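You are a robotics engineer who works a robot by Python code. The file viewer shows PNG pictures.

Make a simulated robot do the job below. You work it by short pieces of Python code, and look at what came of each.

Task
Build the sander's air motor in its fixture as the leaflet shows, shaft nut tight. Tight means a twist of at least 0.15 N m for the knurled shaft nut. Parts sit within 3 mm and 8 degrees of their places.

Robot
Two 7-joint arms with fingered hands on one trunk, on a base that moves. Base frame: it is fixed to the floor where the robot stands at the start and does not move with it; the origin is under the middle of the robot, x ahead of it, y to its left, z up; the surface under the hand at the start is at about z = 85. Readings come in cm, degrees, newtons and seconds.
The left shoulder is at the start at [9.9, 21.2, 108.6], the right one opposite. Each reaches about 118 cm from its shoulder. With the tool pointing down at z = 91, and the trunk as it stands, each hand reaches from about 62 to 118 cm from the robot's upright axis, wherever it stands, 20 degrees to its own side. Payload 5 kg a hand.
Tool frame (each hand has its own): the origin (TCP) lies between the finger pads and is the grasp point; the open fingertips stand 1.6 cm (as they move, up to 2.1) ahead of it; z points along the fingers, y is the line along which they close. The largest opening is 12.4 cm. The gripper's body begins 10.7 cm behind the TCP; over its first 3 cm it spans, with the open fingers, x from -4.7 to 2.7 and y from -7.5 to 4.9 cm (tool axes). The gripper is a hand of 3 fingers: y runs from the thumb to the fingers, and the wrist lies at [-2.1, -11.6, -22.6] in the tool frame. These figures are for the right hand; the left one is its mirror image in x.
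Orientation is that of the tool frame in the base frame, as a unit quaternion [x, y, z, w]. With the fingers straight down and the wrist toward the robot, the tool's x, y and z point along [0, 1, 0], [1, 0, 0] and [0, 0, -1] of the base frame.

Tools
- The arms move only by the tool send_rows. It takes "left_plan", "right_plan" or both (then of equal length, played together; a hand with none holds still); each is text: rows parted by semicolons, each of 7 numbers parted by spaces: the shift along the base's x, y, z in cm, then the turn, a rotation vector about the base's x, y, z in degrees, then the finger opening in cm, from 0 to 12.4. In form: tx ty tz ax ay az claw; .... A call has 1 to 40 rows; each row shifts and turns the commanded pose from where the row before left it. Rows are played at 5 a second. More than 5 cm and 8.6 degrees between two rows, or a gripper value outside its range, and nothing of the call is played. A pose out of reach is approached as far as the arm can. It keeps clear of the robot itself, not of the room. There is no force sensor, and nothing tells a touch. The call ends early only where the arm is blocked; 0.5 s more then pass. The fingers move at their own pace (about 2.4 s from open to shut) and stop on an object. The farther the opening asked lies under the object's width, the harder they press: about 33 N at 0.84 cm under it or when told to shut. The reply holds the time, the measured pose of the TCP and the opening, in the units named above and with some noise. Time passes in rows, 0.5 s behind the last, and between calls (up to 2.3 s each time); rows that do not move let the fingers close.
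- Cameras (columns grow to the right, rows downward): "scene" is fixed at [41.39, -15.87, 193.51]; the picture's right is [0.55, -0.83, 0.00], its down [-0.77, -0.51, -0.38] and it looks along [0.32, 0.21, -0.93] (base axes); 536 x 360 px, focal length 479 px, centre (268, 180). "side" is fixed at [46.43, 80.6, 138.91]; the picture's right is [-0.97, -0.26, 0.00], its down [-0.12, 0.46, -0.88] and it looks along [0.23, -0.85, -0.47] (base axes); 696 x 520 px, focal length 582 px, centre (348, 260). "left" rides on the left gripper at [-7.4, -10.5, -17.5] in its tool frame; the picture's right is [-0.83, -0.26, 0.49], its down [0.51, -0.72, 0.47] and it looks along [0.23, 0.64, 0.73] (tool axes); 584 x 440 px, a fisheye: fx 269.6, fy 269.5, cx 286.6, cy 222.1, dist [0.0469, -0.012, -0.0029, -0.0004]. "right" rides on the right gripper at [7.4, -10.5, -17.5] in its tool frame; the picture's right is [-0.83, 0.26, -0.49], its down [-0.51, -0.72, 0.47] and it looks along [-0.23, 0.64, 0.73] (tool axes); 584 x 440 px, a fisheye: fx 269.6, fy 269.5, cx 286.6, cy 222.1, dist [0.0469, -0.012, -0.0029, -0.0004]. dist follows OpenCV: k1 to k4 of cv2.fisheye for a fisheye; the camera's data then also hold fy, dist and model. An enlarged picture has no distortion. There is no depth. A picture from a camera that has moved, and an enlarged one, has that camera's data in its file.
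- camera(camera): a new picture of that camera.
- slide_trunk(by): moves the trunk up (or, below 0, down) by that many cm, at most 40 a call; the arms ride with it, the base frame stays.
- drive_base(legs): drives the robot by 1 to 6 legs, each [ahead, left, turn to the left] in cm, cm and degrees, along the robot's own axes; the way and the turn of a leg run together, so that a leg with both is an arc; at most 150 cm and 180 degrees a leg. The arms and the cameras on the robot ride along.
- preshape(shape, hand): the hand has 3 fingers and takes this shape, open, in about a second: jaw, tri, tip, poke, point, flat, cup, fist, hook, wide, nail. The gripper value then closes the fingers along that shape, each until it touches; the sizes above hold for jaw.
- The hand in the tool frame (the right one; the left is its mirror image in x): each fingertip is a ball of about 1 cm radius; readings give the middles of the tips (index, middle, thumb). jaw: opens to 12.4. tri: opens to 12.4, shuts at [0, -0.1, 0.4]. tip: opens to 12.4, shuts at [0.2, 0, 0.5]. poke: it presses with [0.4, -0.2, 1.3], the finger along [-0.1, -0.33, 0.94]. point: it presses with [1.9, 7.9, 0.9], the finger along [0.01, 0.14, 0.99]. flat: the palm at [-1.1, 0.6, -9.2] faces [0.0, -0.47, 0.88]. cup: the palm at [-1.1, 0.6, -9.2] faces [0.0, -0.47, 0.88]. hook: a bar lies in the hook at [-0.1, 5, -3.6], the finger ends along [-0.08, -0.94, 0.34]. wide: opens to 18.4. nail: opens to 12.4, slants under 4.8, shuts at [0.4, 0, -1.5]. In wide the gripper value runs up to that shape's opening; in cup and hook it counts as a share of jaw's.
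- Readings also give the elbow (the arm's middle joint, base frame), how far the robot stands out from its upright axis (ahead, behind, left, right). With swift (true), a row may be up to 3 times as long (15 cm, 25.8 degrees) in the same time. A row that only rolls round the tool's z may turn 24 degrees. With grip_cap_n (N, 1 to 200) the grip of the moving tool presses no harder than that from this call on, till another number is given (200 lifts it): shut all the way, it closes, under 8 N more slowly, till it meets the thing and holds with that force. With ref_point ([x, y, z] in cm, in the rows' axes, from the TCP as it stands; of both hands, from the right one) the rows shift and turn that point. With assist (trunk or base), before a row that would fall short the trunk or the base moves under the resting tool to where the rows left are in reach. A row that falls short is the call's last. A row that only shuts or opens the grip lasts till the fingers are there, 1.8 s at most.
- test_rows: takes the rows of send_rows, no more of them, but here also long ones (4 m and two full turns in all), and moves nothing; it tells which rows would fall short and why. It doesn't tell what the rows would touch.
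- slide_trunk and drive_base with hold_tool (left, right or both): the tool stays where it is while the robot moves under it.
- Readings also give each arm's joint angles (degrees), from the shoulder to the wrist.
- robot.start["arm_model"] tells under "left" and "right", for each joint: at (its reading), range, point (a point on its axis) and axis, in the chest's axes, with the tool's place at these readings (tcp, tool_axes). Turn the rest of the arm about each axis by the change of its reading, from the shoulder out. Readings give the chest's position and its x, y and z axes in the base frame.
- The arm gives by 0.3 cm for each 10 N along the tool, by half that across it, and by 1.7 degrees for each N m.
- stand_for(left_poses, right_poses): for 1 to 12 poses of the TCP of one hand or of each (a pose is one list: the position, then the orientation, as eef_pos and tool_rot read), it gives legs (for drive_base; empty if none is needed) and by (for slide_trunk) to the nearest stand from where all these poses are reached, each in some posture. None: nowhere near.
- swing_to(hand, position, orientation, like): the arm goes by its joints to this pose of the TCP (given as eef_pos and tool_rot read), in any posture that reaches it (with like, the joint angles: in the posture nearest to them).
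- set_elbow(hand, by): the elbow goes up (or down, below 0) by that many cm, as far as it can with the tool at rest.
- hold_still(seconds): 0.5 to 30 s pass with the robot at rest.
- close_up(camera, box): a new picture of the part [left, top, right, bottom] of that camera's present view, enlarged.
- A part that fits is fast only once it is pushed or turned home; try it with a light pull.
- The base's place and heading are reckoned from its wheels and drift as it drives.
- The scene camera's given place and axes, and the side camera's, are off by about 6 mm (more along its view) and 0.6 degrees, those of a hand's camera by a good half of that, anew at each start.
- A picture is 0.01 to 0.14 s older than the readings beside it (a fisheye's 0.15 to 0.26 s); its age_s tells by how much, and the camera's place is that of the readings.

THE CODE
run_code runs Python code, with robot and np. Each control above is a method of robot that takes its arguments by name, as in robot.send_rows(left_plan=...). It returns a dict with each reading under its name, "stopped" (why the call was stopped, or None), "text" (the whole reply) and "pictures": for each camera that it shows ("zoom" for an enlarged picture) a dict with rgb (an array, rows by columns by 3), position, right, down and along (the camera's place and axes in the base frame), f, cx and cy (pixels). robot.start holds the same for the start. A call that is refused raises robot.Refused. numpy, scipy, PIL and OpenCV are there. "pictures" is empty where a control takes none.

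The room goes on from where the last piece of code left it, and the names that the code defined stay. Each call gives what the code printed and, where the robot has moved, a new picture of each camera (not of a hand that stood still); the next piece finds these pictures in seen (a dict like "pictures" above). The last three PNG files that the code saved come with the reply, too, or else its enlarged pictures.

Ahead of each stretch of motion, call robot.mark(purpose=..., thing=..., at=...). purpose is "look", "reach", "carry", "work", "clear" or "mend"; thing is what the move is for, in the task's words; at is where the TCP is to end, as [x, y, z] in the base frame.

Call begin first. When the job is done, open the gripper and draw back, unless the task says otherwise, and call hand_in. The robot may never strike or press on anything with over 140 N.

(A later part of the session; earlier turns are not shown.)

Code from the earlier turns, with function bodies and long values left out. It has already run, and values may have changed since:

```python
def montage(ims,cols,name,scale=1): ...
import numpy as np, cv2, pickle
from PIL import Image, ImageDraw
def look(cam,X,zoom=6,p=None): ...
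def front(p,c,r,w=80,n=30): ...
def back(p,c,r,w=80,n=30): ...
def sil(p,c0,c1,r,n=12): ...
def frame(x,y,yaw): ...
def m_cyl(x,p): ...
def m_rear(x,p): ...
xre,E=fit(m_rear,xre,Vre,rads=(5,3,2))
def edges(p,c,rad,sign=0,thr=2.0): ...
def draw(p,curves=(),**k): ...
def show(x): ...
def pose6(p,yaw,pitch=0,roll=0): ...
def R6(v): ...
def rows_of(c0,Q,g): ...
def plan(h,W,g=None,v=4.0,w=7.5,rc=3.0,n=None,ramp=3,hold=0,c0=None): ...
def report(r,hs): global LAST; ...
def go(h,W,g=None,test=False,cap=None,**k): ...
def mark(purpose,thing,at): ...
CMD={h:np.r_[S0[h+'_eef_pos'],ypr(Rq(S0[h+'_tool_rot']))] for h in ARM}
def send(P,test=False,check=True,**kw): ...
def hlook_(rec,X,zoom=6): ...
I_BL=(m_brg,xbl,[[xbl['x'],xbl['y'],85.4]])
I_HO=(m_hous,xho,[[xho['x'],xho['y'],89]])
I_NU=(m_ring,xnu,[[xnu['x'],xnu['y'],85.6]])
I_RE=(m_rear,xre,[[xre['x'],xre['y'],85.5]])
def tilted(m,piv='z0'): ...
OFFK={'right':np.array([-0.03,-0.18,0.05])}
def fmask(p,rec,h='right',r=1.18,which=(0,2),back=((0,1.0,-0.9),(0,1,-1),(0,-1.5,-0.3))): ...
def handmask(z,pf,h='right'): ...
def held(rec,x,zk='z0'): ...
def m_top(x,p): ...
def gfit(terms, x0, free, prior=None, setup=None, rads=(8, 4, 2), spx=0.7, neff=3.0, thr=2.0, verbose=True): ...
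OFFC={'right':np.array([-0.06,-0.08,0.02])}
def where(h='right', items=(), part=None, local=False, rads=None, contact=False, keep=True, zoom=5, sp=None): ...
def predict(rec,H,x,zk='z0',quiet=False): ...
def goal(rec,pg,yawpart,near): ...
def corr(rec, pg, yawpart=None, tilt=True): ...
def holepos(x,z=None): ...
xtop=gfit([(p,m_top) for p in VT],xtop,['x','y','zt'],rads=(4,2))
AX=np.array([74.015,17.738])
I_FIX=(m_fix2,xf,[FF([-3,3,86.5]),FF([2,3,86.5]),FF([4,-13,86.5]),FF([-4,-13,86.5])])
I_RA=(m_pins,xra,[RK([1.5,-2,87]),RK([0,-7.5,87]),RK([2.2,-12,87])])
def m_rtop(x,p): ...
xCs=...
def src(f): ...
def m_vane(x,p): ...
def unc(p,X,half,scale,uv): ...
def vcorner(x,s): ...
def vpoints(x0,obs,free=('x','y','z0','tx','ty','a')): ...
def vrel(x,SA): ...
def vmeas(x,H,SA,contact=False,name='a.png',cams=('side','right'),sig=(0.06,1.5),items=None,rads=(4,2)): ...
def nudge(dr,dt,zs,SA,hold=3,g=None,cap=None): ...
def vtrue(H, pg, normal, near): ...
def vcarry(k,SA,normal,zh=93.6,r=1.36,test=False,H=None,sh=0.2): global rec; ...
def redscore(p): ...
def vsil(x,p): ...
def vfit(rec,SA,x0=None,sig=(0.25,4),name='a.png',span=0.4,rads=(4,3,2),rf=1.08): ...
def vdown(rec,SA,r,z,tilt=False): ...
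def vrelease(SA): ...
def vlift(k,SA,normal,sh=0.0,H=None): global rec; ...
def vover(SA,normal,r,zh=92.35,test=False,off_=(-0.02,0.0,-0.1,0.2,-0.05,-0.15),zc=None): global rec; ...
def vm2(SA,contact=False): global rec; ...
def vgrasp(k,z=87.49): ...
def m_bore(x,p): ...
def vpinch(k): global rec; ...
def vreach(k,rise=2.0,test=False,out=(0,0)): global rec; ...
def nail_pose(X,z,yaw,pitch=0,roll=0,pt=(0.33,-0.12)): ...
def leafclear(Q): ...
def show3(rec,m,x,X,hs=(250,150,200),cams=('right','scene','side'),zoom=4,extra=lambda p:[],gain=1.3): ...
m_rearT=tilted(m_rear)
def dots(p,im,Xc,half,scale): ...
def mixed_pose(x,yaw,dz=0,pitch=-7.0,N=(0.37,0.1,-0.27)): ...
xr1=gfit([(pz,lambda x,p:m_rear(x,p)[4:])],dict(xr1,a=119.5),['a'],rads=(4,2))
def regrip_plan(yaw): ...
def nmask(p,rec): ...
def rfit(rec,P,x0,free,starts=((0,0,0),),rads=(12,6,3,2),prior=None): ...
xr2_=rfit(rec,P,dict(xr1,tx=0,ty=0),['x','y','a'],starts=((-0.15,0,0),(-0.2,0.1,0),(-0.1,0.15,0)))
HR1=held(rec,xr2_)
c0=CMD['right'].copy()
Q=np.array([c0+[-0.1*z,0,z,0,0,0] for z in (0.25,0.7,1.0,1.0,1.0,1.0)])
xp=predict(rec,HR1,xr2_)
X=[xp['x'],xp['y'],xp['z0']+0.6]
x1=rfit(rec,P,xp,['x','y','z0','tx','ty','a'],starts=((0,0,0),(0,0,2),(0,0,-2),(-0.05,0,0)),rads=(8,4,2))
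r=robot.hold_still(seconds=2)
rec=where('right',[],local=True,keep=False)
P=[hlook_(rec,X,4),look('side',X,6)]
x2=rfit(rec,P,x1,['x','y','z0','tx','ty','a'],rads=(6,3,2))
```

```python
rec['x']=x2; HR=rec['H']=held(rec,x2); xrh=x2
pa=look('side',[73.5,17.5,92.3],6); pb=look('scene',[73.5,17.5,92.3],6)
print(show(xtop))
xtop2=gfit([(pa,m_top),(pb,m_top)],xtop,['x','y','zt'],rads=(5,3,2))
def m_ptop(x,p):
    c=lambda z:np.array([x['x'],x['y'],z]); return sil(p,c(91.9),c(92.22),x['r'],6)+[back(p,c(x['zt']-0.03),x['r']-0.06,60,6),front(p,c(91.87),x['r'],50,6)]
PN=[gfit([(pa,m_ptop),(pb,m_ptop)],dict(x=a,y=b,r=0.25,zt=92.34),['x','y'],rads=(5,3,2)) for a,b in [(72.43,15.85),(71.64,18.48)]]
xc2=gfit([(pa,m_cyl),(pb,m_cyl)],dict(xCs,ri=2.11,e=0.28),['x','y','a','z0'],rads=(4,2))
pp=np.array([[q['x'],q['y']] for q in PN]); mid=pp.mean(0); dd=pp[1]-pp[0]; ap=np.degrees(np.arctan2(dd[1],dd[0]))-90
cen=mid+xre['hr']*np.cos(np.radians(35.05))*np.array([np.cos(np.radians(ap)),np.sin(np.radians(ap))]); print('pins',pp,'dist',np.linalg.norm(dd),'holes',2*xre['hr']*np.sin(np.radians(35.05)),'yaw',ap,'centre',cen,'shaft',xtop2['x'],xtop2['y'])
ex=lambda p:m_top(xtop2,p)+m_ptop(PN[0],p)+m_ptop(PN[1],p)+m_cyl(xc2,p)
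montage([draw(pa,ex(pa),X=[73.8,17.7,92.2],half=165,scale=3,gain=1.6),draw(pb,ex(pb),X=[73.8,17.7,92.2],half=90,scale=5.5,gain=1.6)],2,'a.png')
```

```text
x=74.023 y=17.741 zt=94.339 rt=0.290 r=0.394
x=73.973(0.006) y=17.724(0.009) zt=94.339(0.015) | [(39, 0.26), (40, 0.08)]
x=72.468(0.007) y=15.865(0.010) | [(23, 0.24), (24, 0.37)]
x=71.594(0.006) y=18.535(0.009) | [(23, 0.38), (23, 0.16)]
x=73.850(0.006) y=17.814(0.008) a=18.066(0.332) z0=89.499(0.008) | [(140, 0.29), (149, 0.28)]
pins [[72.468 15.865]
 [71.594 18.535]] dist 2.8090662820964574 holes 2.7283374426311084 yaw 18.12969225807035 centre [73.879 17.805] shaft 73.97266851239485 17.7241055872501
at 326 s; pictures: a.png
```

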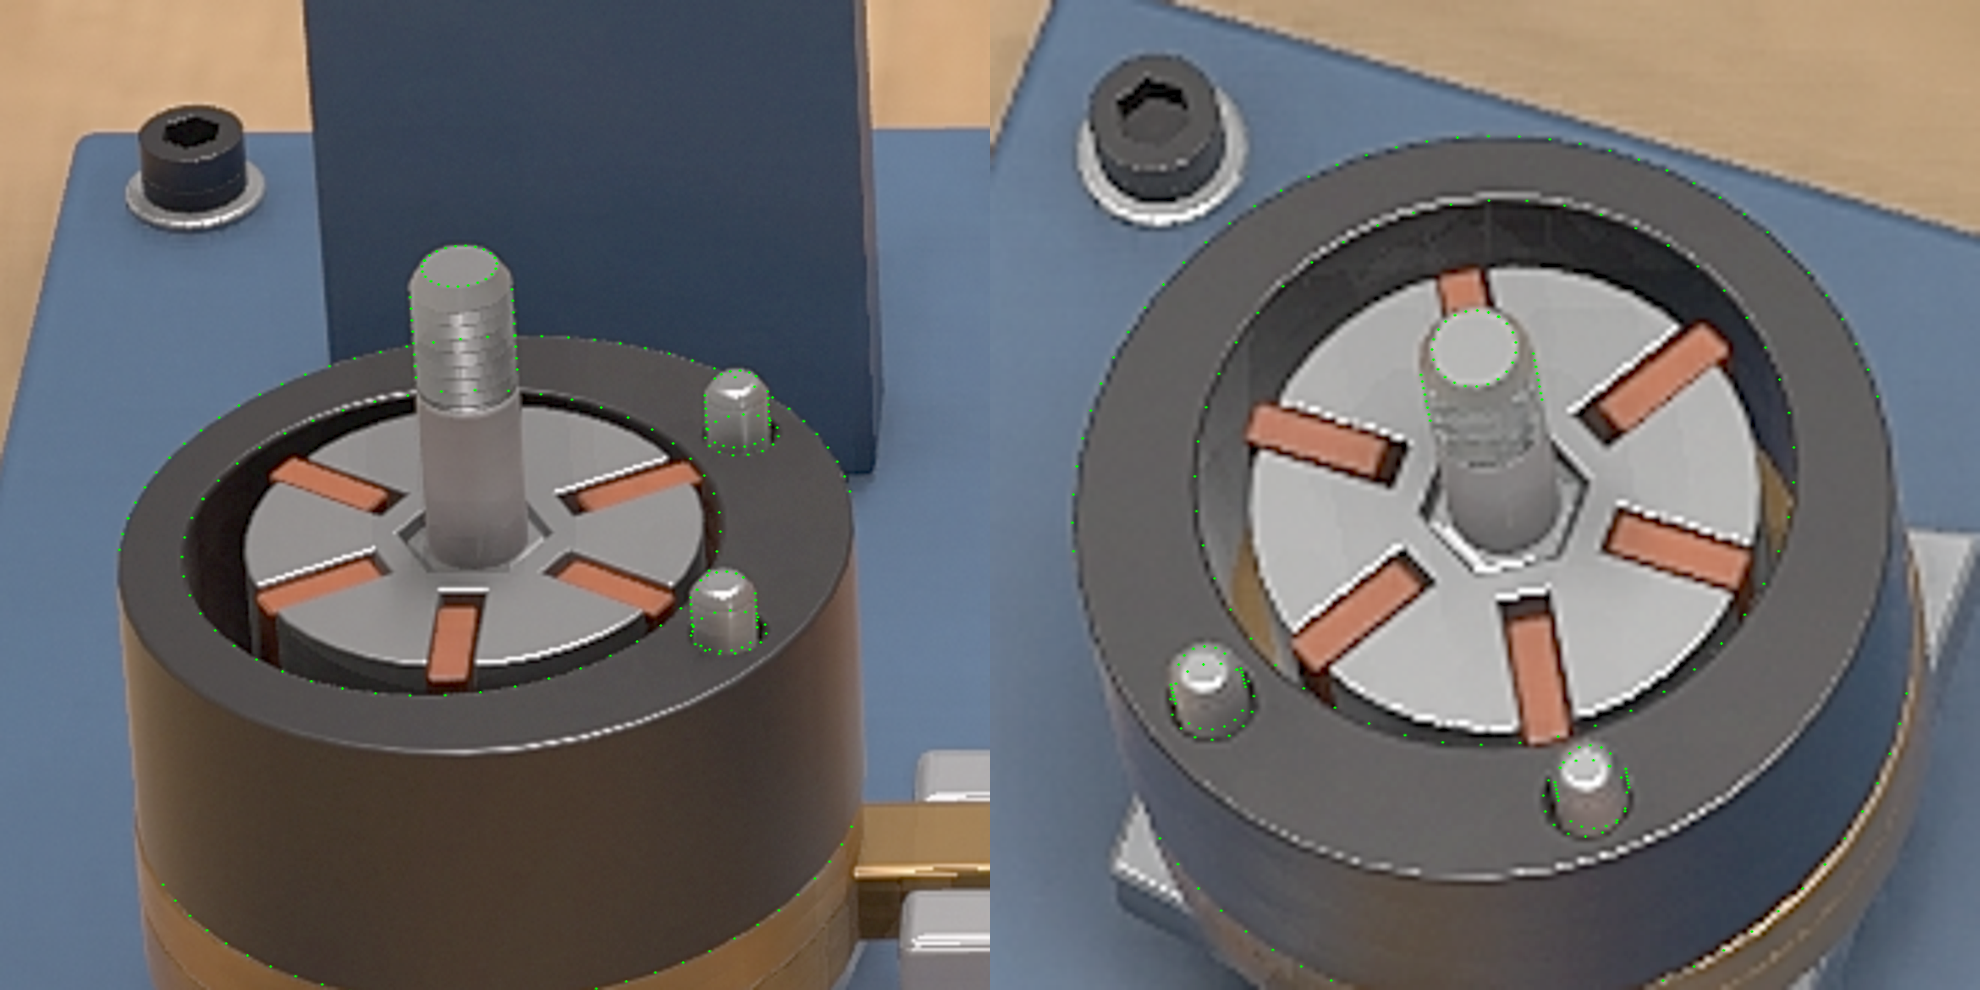

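```python
xtop.update(xtop2); PC=np.array([73.92,17.755]); PA=16.9
vt=goal(rec,np.r_[PC,94.95],PA,-114); print(vt)
c=vt-np.array([0.0,-0.1,-0.12,0.25,0,0]); c0=CMD['right'].copy()
W=[pose6([109.5,-26.5,92.5],-13,-6,0),pose6([89,-17,98.5],-50,-4,0),pose6([c[0]+1.2,c[1]-3,98],c[3]+4,c[4],c[5]),c]
Q,g=plan('right',W,g=0,v=2.2,w=5,rc=[4,12,2.5],ramp=4); print(len(Q),leafclear(Q)); print(np.round(Q[::3],1))
go('right',W,g=0,v=2.2,w=5,rc=[4,12,2.5],ramp=4,test=True)
Q2=np.r_[Q[:-1:2],[c,c-[0,0,3.3,0,0,0]]]
r=robot.test_rows(right_plan=';'.join(rows_of(CMD['right'],Q2,np.zeros(len(Q2))))); print(r['text'])
Image.fromarray(np.zeros((8,8,3),np.uint8)).save('a.png')
```

```text
[  73.329   17.292   94.966 -114.245   -3.821    1.198]
35 [ 7.6  7.7  7.9  8.4  9.1  9.8 10.5 10.1 10.  10.4 10.2 10.2 10.5 11.  11.6 12.3 12.6 12.8 13.  13.4 14.  14.9 16.1 17.2 18.4 19.5 19.8 20.1 20.4 20.7 20.9
 20.7 20.5 20.3 20.3]
[[ 111.8  -27.1   86.2  -12.2   -6.9   -0.1]
 [ 110.3  -26.7   90.   -12.8   -6.4   -0.1]
 [ 105.6  -24.7   93.6  -20.    -5.6    0. ]
 [  99.9  -22.    95.3  -30.4   -5.1    0. ]
 [  94.2  -19.2   96.9  -41.    -4.5    0. ]
 [  89.3  -15.    98.   -52.5   -4.1    0.1]
 [  85.6   -9.6   98.4  -64.2   -4.     0.3]
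 [  82.8   -3.7   98.3  -75.7   -3.9    0.5]
 [  80.1    2.3   98.2  -87.2   -3.9    0.7]
 [  77.4    8.3   98.1  -98.7   -3.9    1. ]
 [  74.6   14.2   97.7 -109.9   -3.8    1.2]
 [  73.4   17.2   95.3 -114.2   -3.8    1.2]]
35 rows: ok
every row is in reach
right fingertips at the last pose, as now bent (base frame): [[72.4, 14.7, 92.9], [72.0, 18.1, 98.2], [74.7, 20.0, 93.6]]
at 326 s; pictures: scene, side, a.png
```

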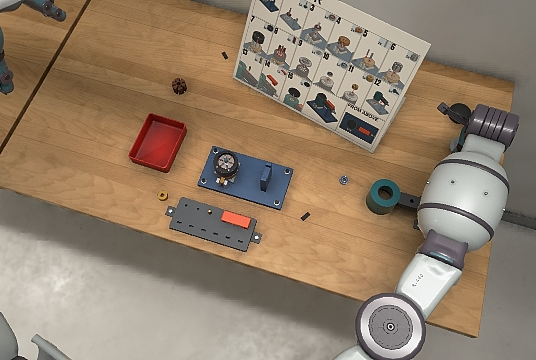

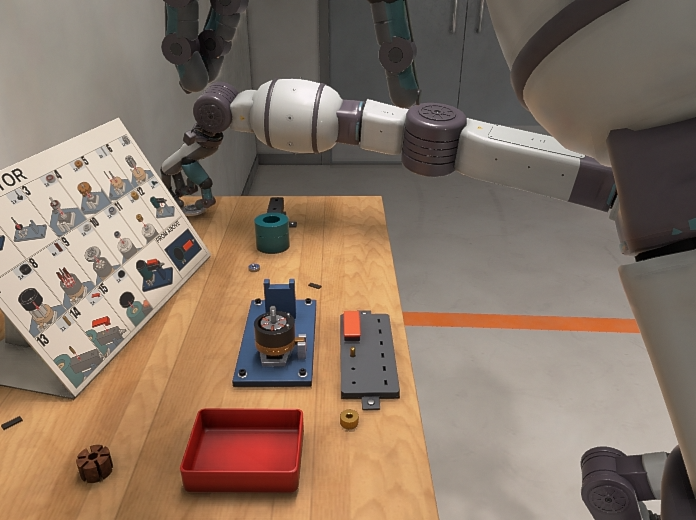

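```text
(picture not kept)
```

```python
mark('carry','rear plate',vt-[0,0,3.1,0,0,0])
go('right',W,g=0,v=2.2,w=5,rc=[4,12,2.5],ramp=4,hold=5,cap=5)
OFFC['right']=np.array([0,-0.1,-0.12]); OFFK['right']=np.array([-0.05,-0.25,0.1])
rec=where('right',[I_FIX,I_RA,I_NU,I_BL,I_HO],sp=0.15,rads=(14,8,4,2))
xp=predict(rec,HR,xrh); X=[xp['x'],xp['y'],xp['z0']-0.3]
ex=lambda p:m_ptop(PN[0],p)+m_ptop(PN[1],p)+m_top(xtop,p)
P=show3(rec,m_rearT,xp,X,hs=(250,200,110),cams=('right','side','scene'),extra=ex)
```

```text
right t 333.9 pose [  73.19   17.71   95.04 -114.23   -4.08    1.  ] err [-0.14  0.32 -0.05  0.27 -0.26 -0.2 ] w 3.74 stop None
   q [159.7, -8.6, -111.7, 64.2, -54.1, 114.9, -1.5] tips [[0.32, 2.76, -1.53], [-1.32, -0.4, -6.45], [0.22, -3.08, -1.57]] chest [10.33, -0.11, 101.79]
   ["right joints allow a turn about the tool's z of: [170.0, -180.0]"]
dx=-0.154(0.009) dy=0.064(0.005) dz=0.025(0.007) rx=0.013(0.026) ry=0.068(0.041) rz=-0.049(0.010) | [(59, 0.52), (56, 0.13), (51, 0.15), (76, 0.67), (126, 0.24), (169, 0.3)]
true [  73.104   17.325   95.084 -114.106   -4.087    1.096] true-cmd [-0.225 -0.066 -0.002  0.389 -0.267 -0.101] true-FK [-0.099 -0.14  -0.013]
held part at [73.694 17.79  95.071] tilt 0.28 -0.02 yaw 17.05
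at 334 s; pictures: scene, right, side, a.png
```

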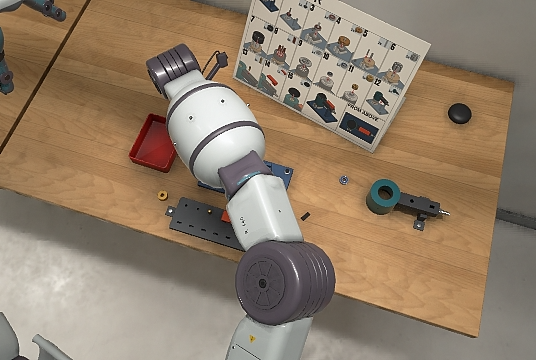

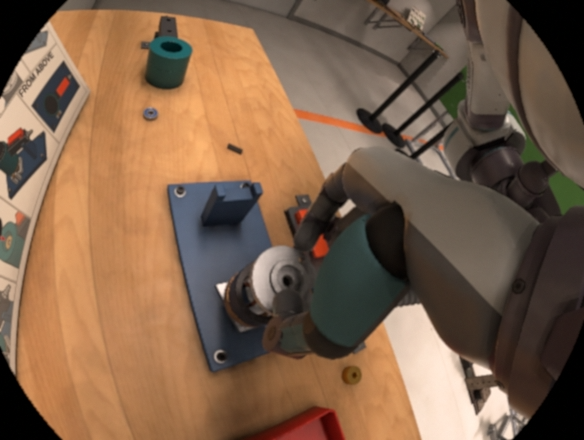

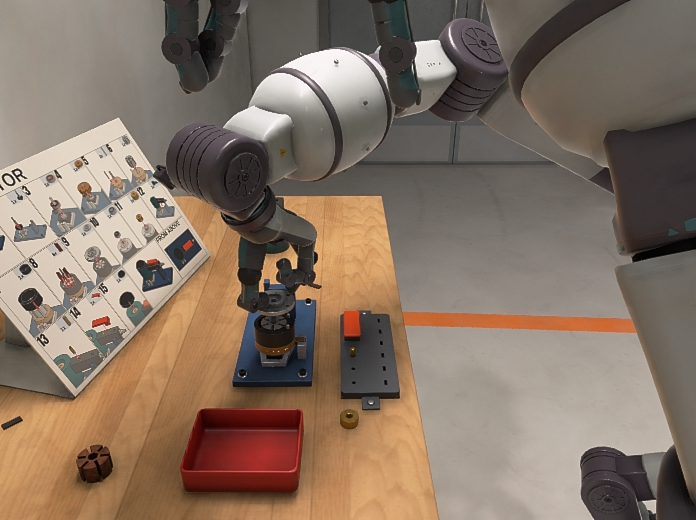

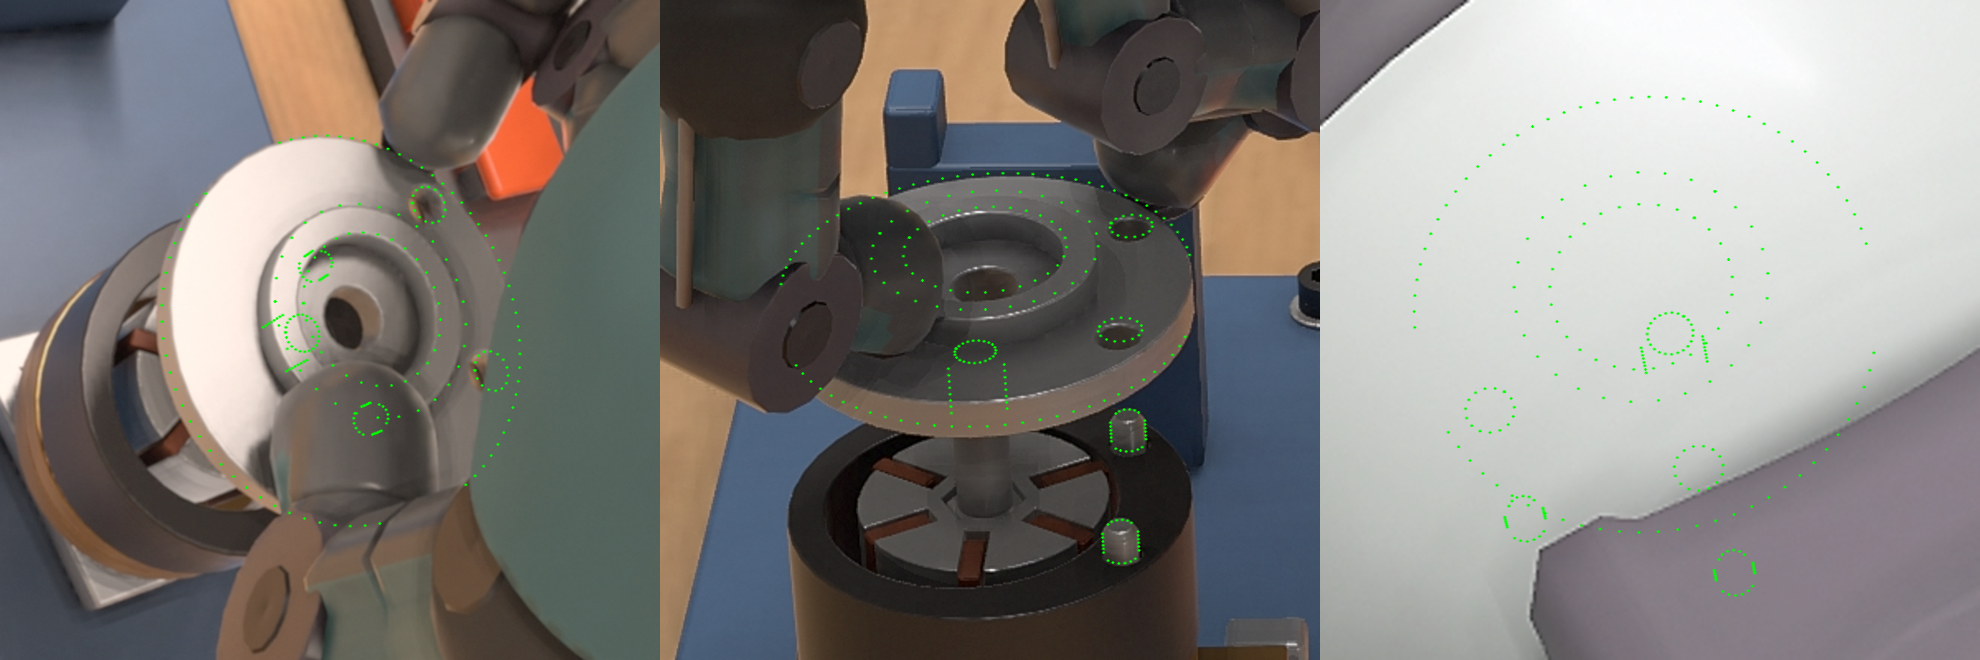

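```python
def m_rear2(x,p):
    F=frame(x['x'],x['y'],x['a']); return m_rear(x,p)+[back(p,F([0,0,x['z0']+x['hf']]),x['rc'],70,12)]
m_rear2T=tilted(m_rear2)
P=P[:2]; x3=rfit(rec,P,xp,['x','y','z0','tx','ty','a'],starts=((0,0,0),(0,0,-1.5),(0,0.05,-1),(0.03,0.05,0)),rads=(10,5,3,2))
x3=gfit([(p,m_rear2T) for p in P],dict(x3,hf=0.56,rc=0.5),['hf','rc'],rads=(6,3,2))
rec['x']=x3; rec['H']=held(rec,x3); print([np.round(h,3) for h in holepos(x3,0)],pp)
montage([draw(p,m_rear2T(x3,p),X=X,half=hf,scale=495/hf,gain=1.3) for p,hf in zip(P,(200,170))],2,'a.png')
```

```text
1940 x=73.715 y=17.775 z0=94.939 tx=-1.212 ty=0.420 a=16.858 in hand [ 0.37  -0.648  0.198]
hf=0.545(0.023) rc=0.493(0.018) | [(125, 0.6), (124, 0.23)]
[array([72.25 , 15.906, 94.989]), array([71.459, 18.517, 94.94 ])] [[72.468 15.865]
 [71.594 18.535]]
at 334 s; pictures: a.png
```

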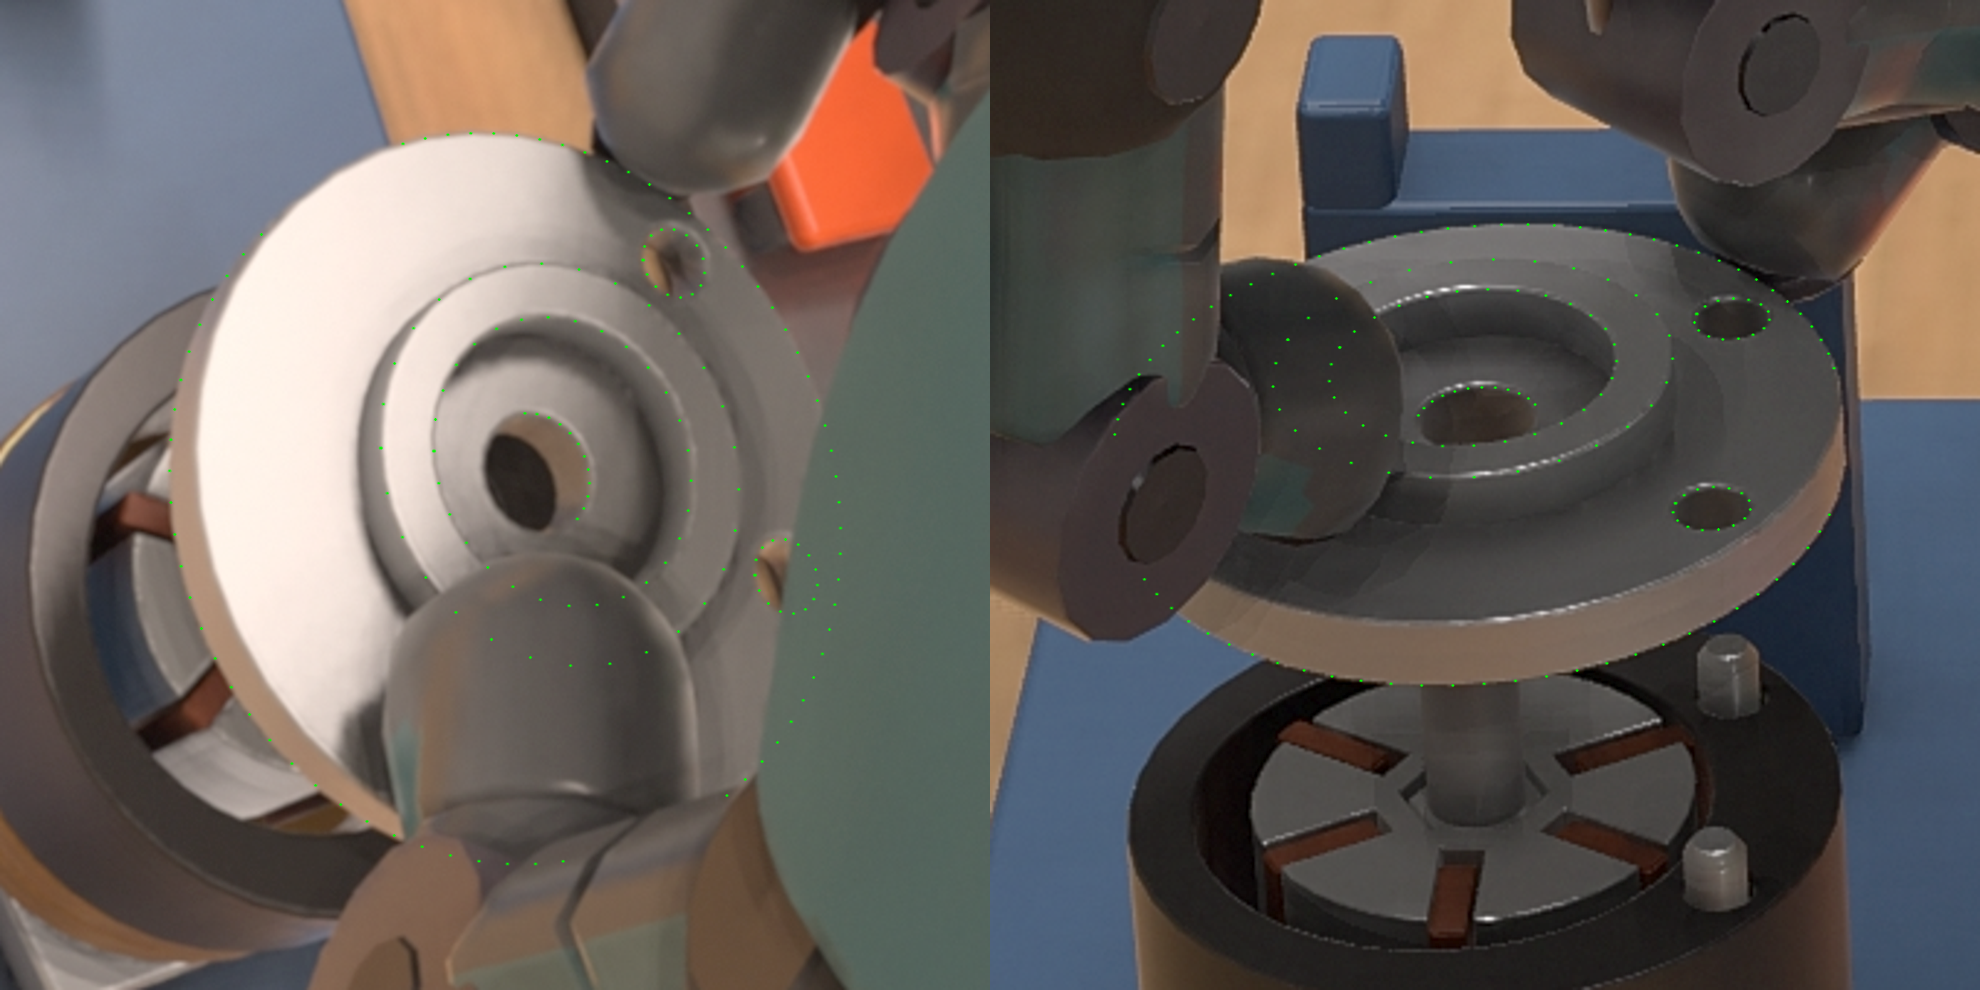

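```python
def rmeas(contact=False,hs=(200,170),name='a.png'):
    global rec
    H=rec['H']; x=rec['x']
    rec=where('right',[I_FIX,I_RA,I_NU,I_BL,I_HO],local=True,sp=0.12,rads=(10,5,2),contact=contact)
    xp=predict(rec,H,x,quiet=True); X=[xp['x'],xp['y'],xp['z0']+0.3]; P=[hlook_(rec,X,4),look('side',X,6)]
    x=rfit(rec,P,xp,['x','y','z0','tx','ty','a'],starts=((0,0,0),),rads=(6,3,2)); rec['x']=x; rec['H']=held(rec,x); rec['pv']=P
    print('to shaft',np.round([x['x']-xtop['x'],x['y']-xtop['y']],3),'holes-pins',np.round(np.array(holepos(x,0))[:,:2]-pp,3).tolist())
    montage([draw(p,m_rear2T(x,p)+ex(p),X=X,half=hf,scale=495/hf,gain=1.3) for p,hf in zip(P,hs)],2,name); return x
c=corr(rec,np.array([73.955,17.735,94.52]),PA); c0=CMD['right'].copy(); c[:2]=c0[:2]+0.65*(c-c0)[:2]; print(c-c0)
Q=np.array([c0+(c-c0)*np.array([a,a,b,a,a,a]) for a,b in [(0.5,0.2),(0.9,0.6),(1,1),(1,1),(1,1)]])
send({'right':(Q,np.zeros(len(Q)))})
x=rmeas()
```

```text
[ 0.155 -0.028 -0.433  0.032 -1.278 -0.113]
right t 335.4 pose [  73.39   17.68   94.63 -114.11   -5.09    0.79] err [-0.09  0.32 -0.02  0.35  0.01 -0.3 ] w 3.74 stop None
   q [158.0, -7.6, -109.5, 64.9, -56.1, 114.9, -0.4] tips [[0.32, 2.76, -1.53], [-1.32, -0.4, -6.45], [0.22, -3.08, -1.57]] chest [10.38, 0.08, 101.89]
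   ["right joints allow a turn about the tool's z of: [170.0, -180.0]"]
dx=-0.008(0.007) dy=-0.054(0.005) dz=0.037(0.007) rx=-0.063(0.019) ry=0.003(0.029) rz=0.000(0.010) | [(57, 0.5), (55, 0.29), (52, 0.13), (72, 0.72), (124, 0.22), (169, 0.44)]
true [  73.265   17.342   94.657 -114.07    -5.203    0.907] true-cmd [-0.22  -0.021  0.005  0.393 -0.105 -0.178] true-FK [-0.127 -0.342  0.069]
2000 x=73.882 y=17.796 z0=94.515 tx=-0.117 ty=0.173 a=16.944 in hand [ 0.375 -0.651  0.208]
to shaft [-0.091  0.072] holes-pins [[-0.048, 0.059], [0.031, -0.0]]
at 335 s; pictures: scene, right, side, a.png
```

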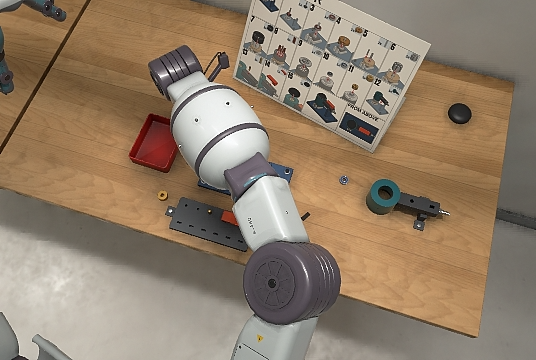

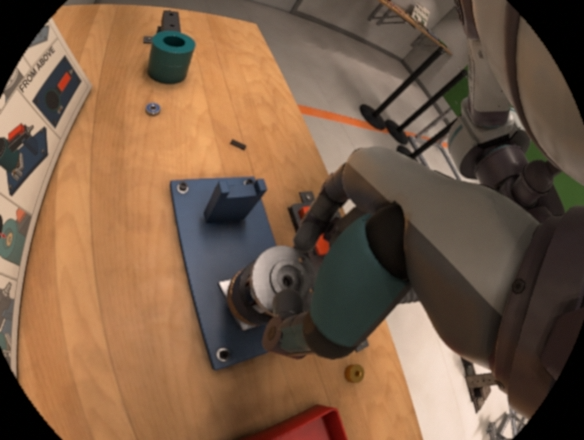

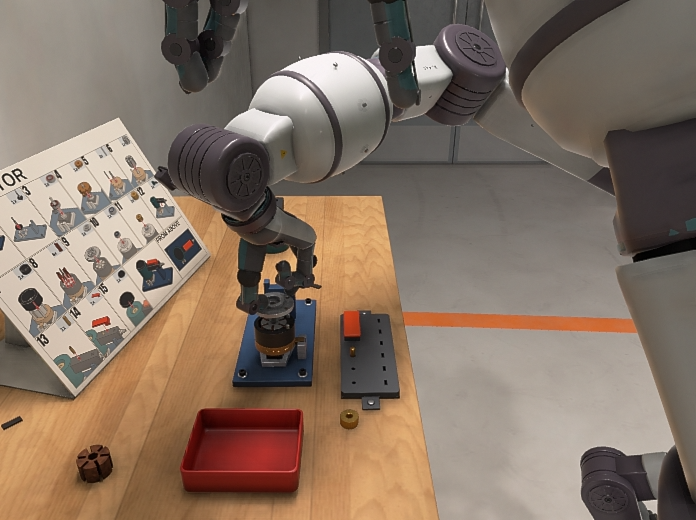

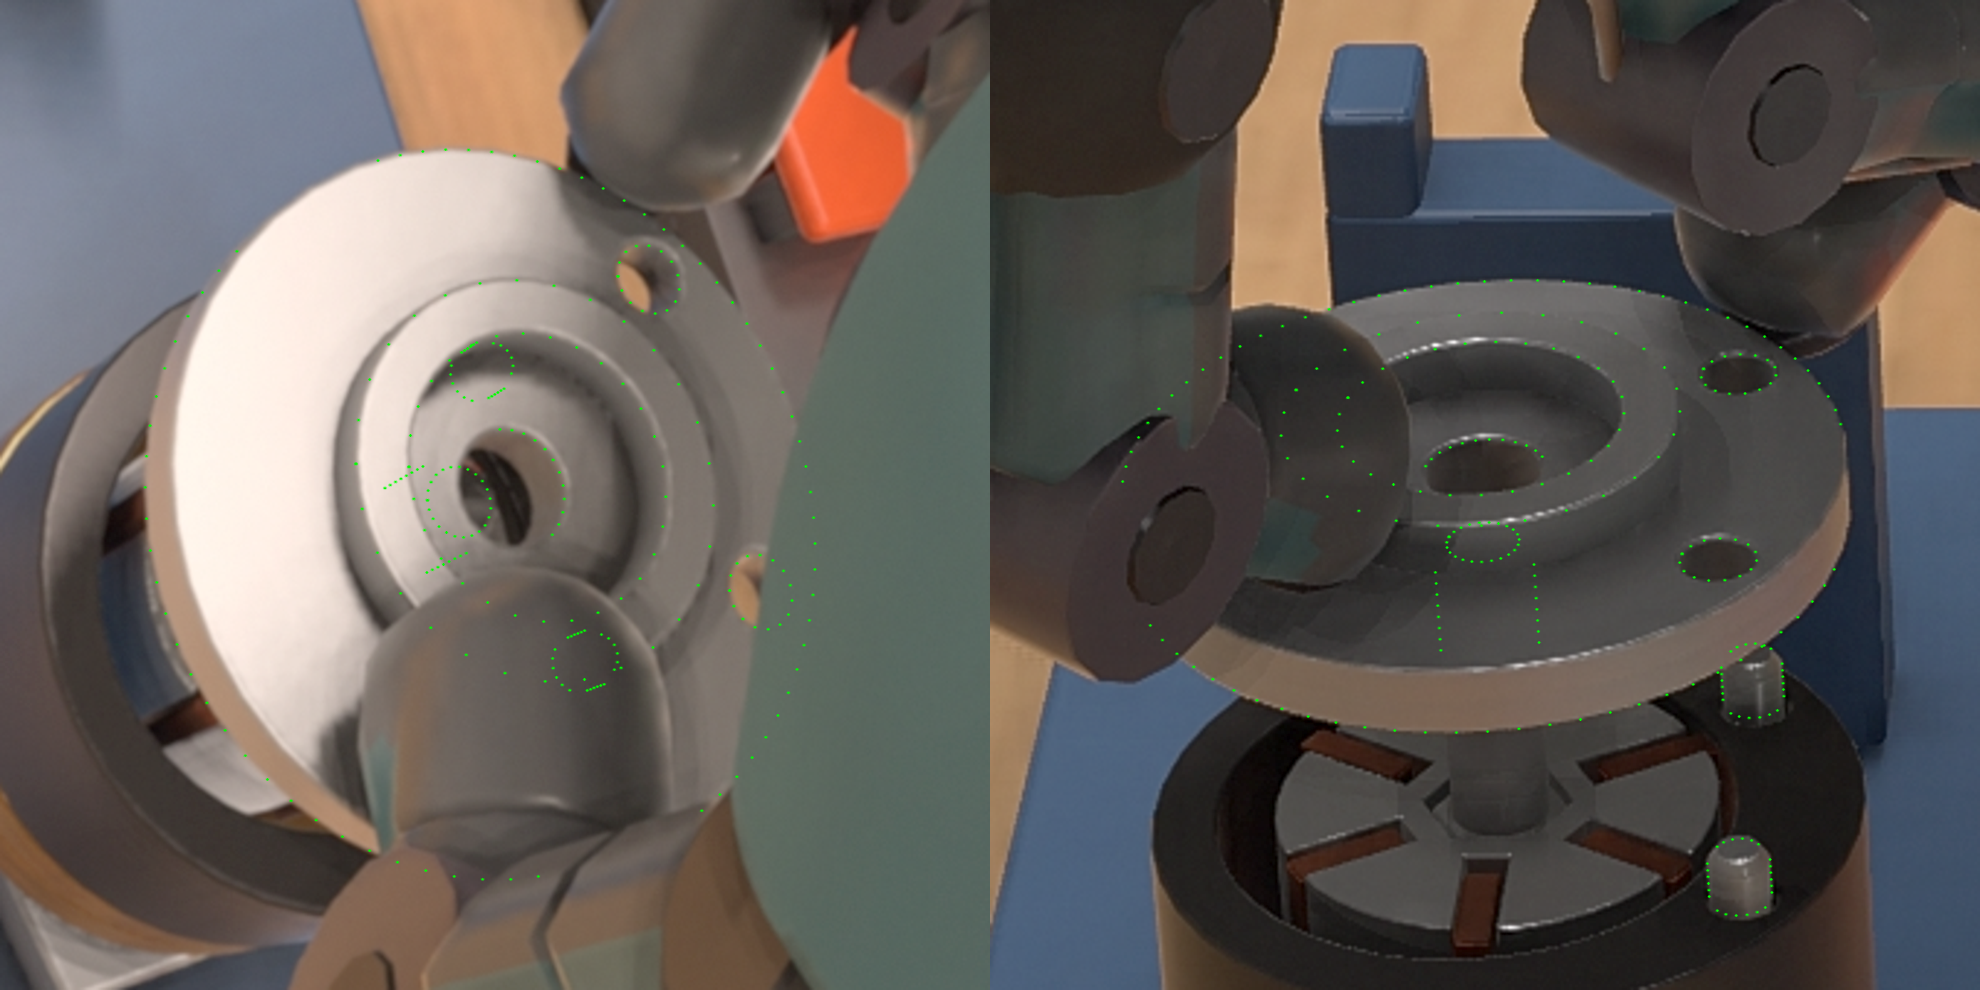

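```python
nudge(0.045,-0.035,[-0.03,-0.15,-0.35,-0.6,-0.8],0,hold=2)
x=rmeas(True)
```

```text
right t 336.9 pose [  73.39   17.6    93.78 -114.11   -5.09    0.79] err [-0.14  0.27 -0.07  0.35  0.01 -0.3 ] w 3.74 stop None
   q [156.8, -7.4, -108.7, 65.1, -57.3, 114.9, 0.2] tips [[0.32, 2.76, -1.53], [-1.32, -0.4, -6.45], [0.22, -3.08, -1.57]] chest [10.38, 0.08, 101.93]
   ["right joints allow a turn about the tool's z of: [170.0, -180.0]"]
dx=0.047(0.006) dy=-0.095(0.004) dz=-0.019(0.006) rx=0.032(0.019) ry=0.033(0.028) rz=0.066(0.010) | [(52, 0.51), (55, 0.16), (50, 0.18), (76, 0.71), (125, 0.26), (167, 0.26)]
true [  73.431   17.306   93.83  -114.09    -5.196    0.897] true-cmd [-0.099 -0.023 -0.022  0.373 -0.097 -0.188] true-FK [-0.08  -0.437  0.051]
2023 x=74.024 y=17.745 z0=93.642 tx=-0.203 ty=0.332 a=16.980 in hand [ 0.358 -0.623  0.251]
to shaft [0.051 0.021] holes-pins [[0.095, 0.007], [0.172, -0.053]]
at 337 s; pictures: scene, right, side, a.png
```

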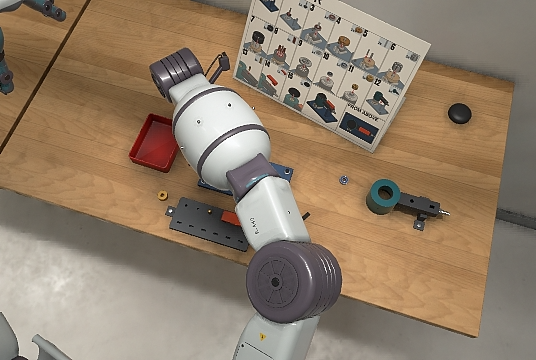

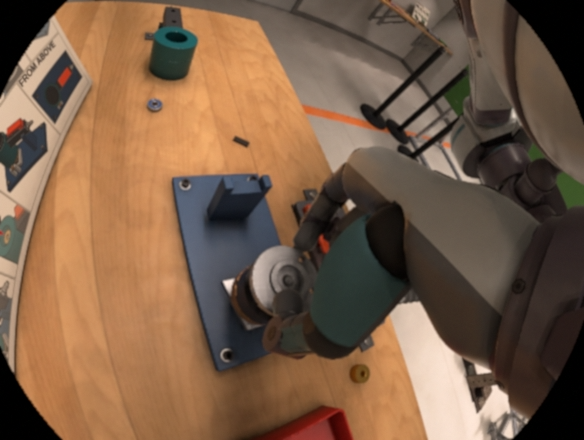

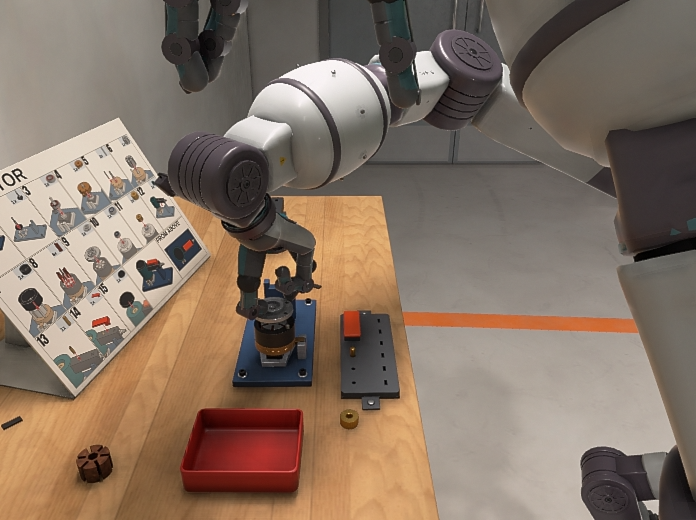

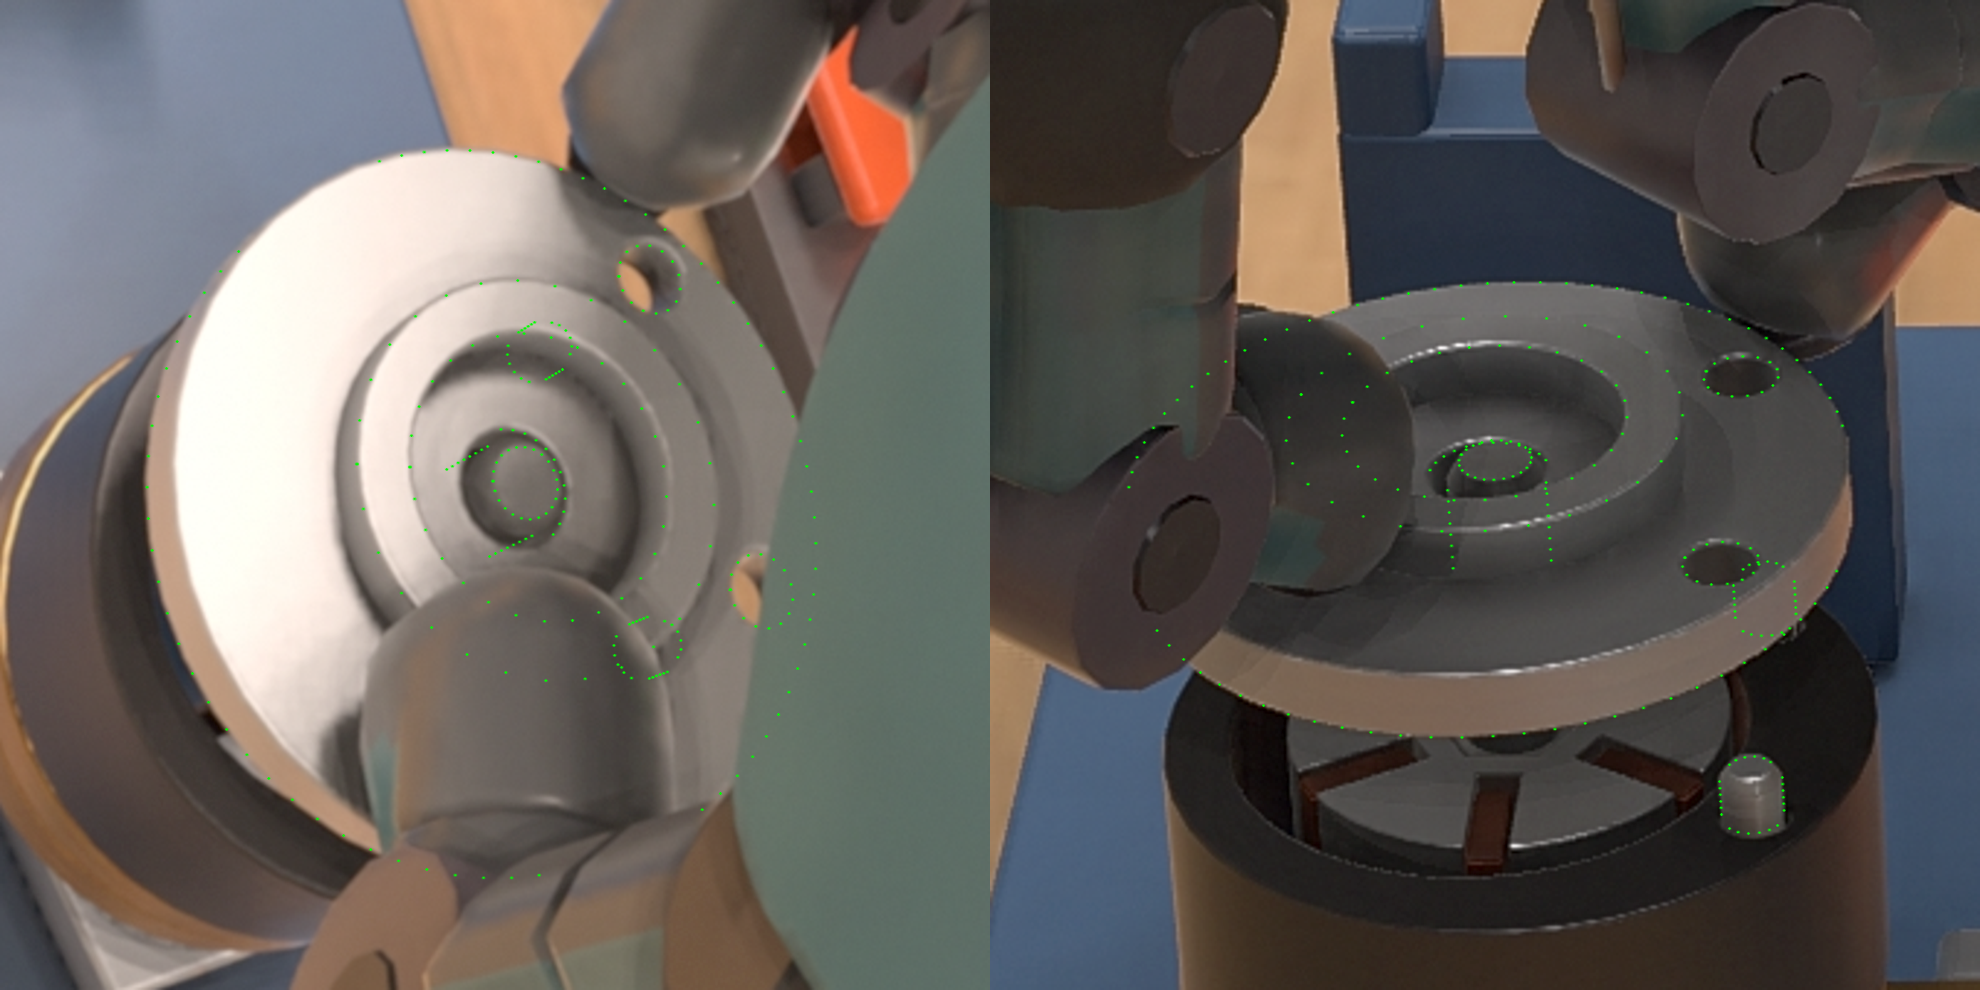

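```python
nudge(-0.07,0.01,[-0.2,-0.5,-0.8,-1.03,-1.15],0,hold=2)
x=rmeas(True)
```

```text
right t 338.4 pose [  73.45   17.52   92.66 -114.11   -5.09    0.79] err [-0.01  0.18 -0.04  0.35  0.01 -0.3 ] w 3.74 stop None
   q [155.4, -7.0, -107.9, 65.8, -58.7, 114.8, 1.1] tips [[0.32, 2.76, -1.53], [-1.32, -0.4, -6.45], [0.22, -3.08, -1.57]] chest [10.32, 0.01, 102.01]
   ["right joints allow a turn about the tool's z of: [170.0, -180.0]"]
dx=-0.112(0.006) dy=0.216(0.004) dz=-0.049(0.006) rx=-0.062(0.019) ry=0.013(0.027) rz=-0.031(0.010) | [(50, 0.47), (54, 0.18), (43, 0.23), (75, 0.67), (128, 0.28), (159, 0.31)]
true [  73.29    17.349   92.712 -114.055   -5.189    0.892] true-cmd [-0.169  0.01   0.01   0.409 -0.091 -0.193] true-FK [-0.192 -0.221  0.002]
2096 x=73.972 y=17.781 z0=92.564 tx=-1.215 ty=-2.060 a=16.266 in hand [ 0.443 -0.656  0.215]
to shaft [-0.001  0.056] holes-pins [[0.02, 0.06], [0.132, 0.01]]
at 338 s; pictures: scene, right, side, a.png
```

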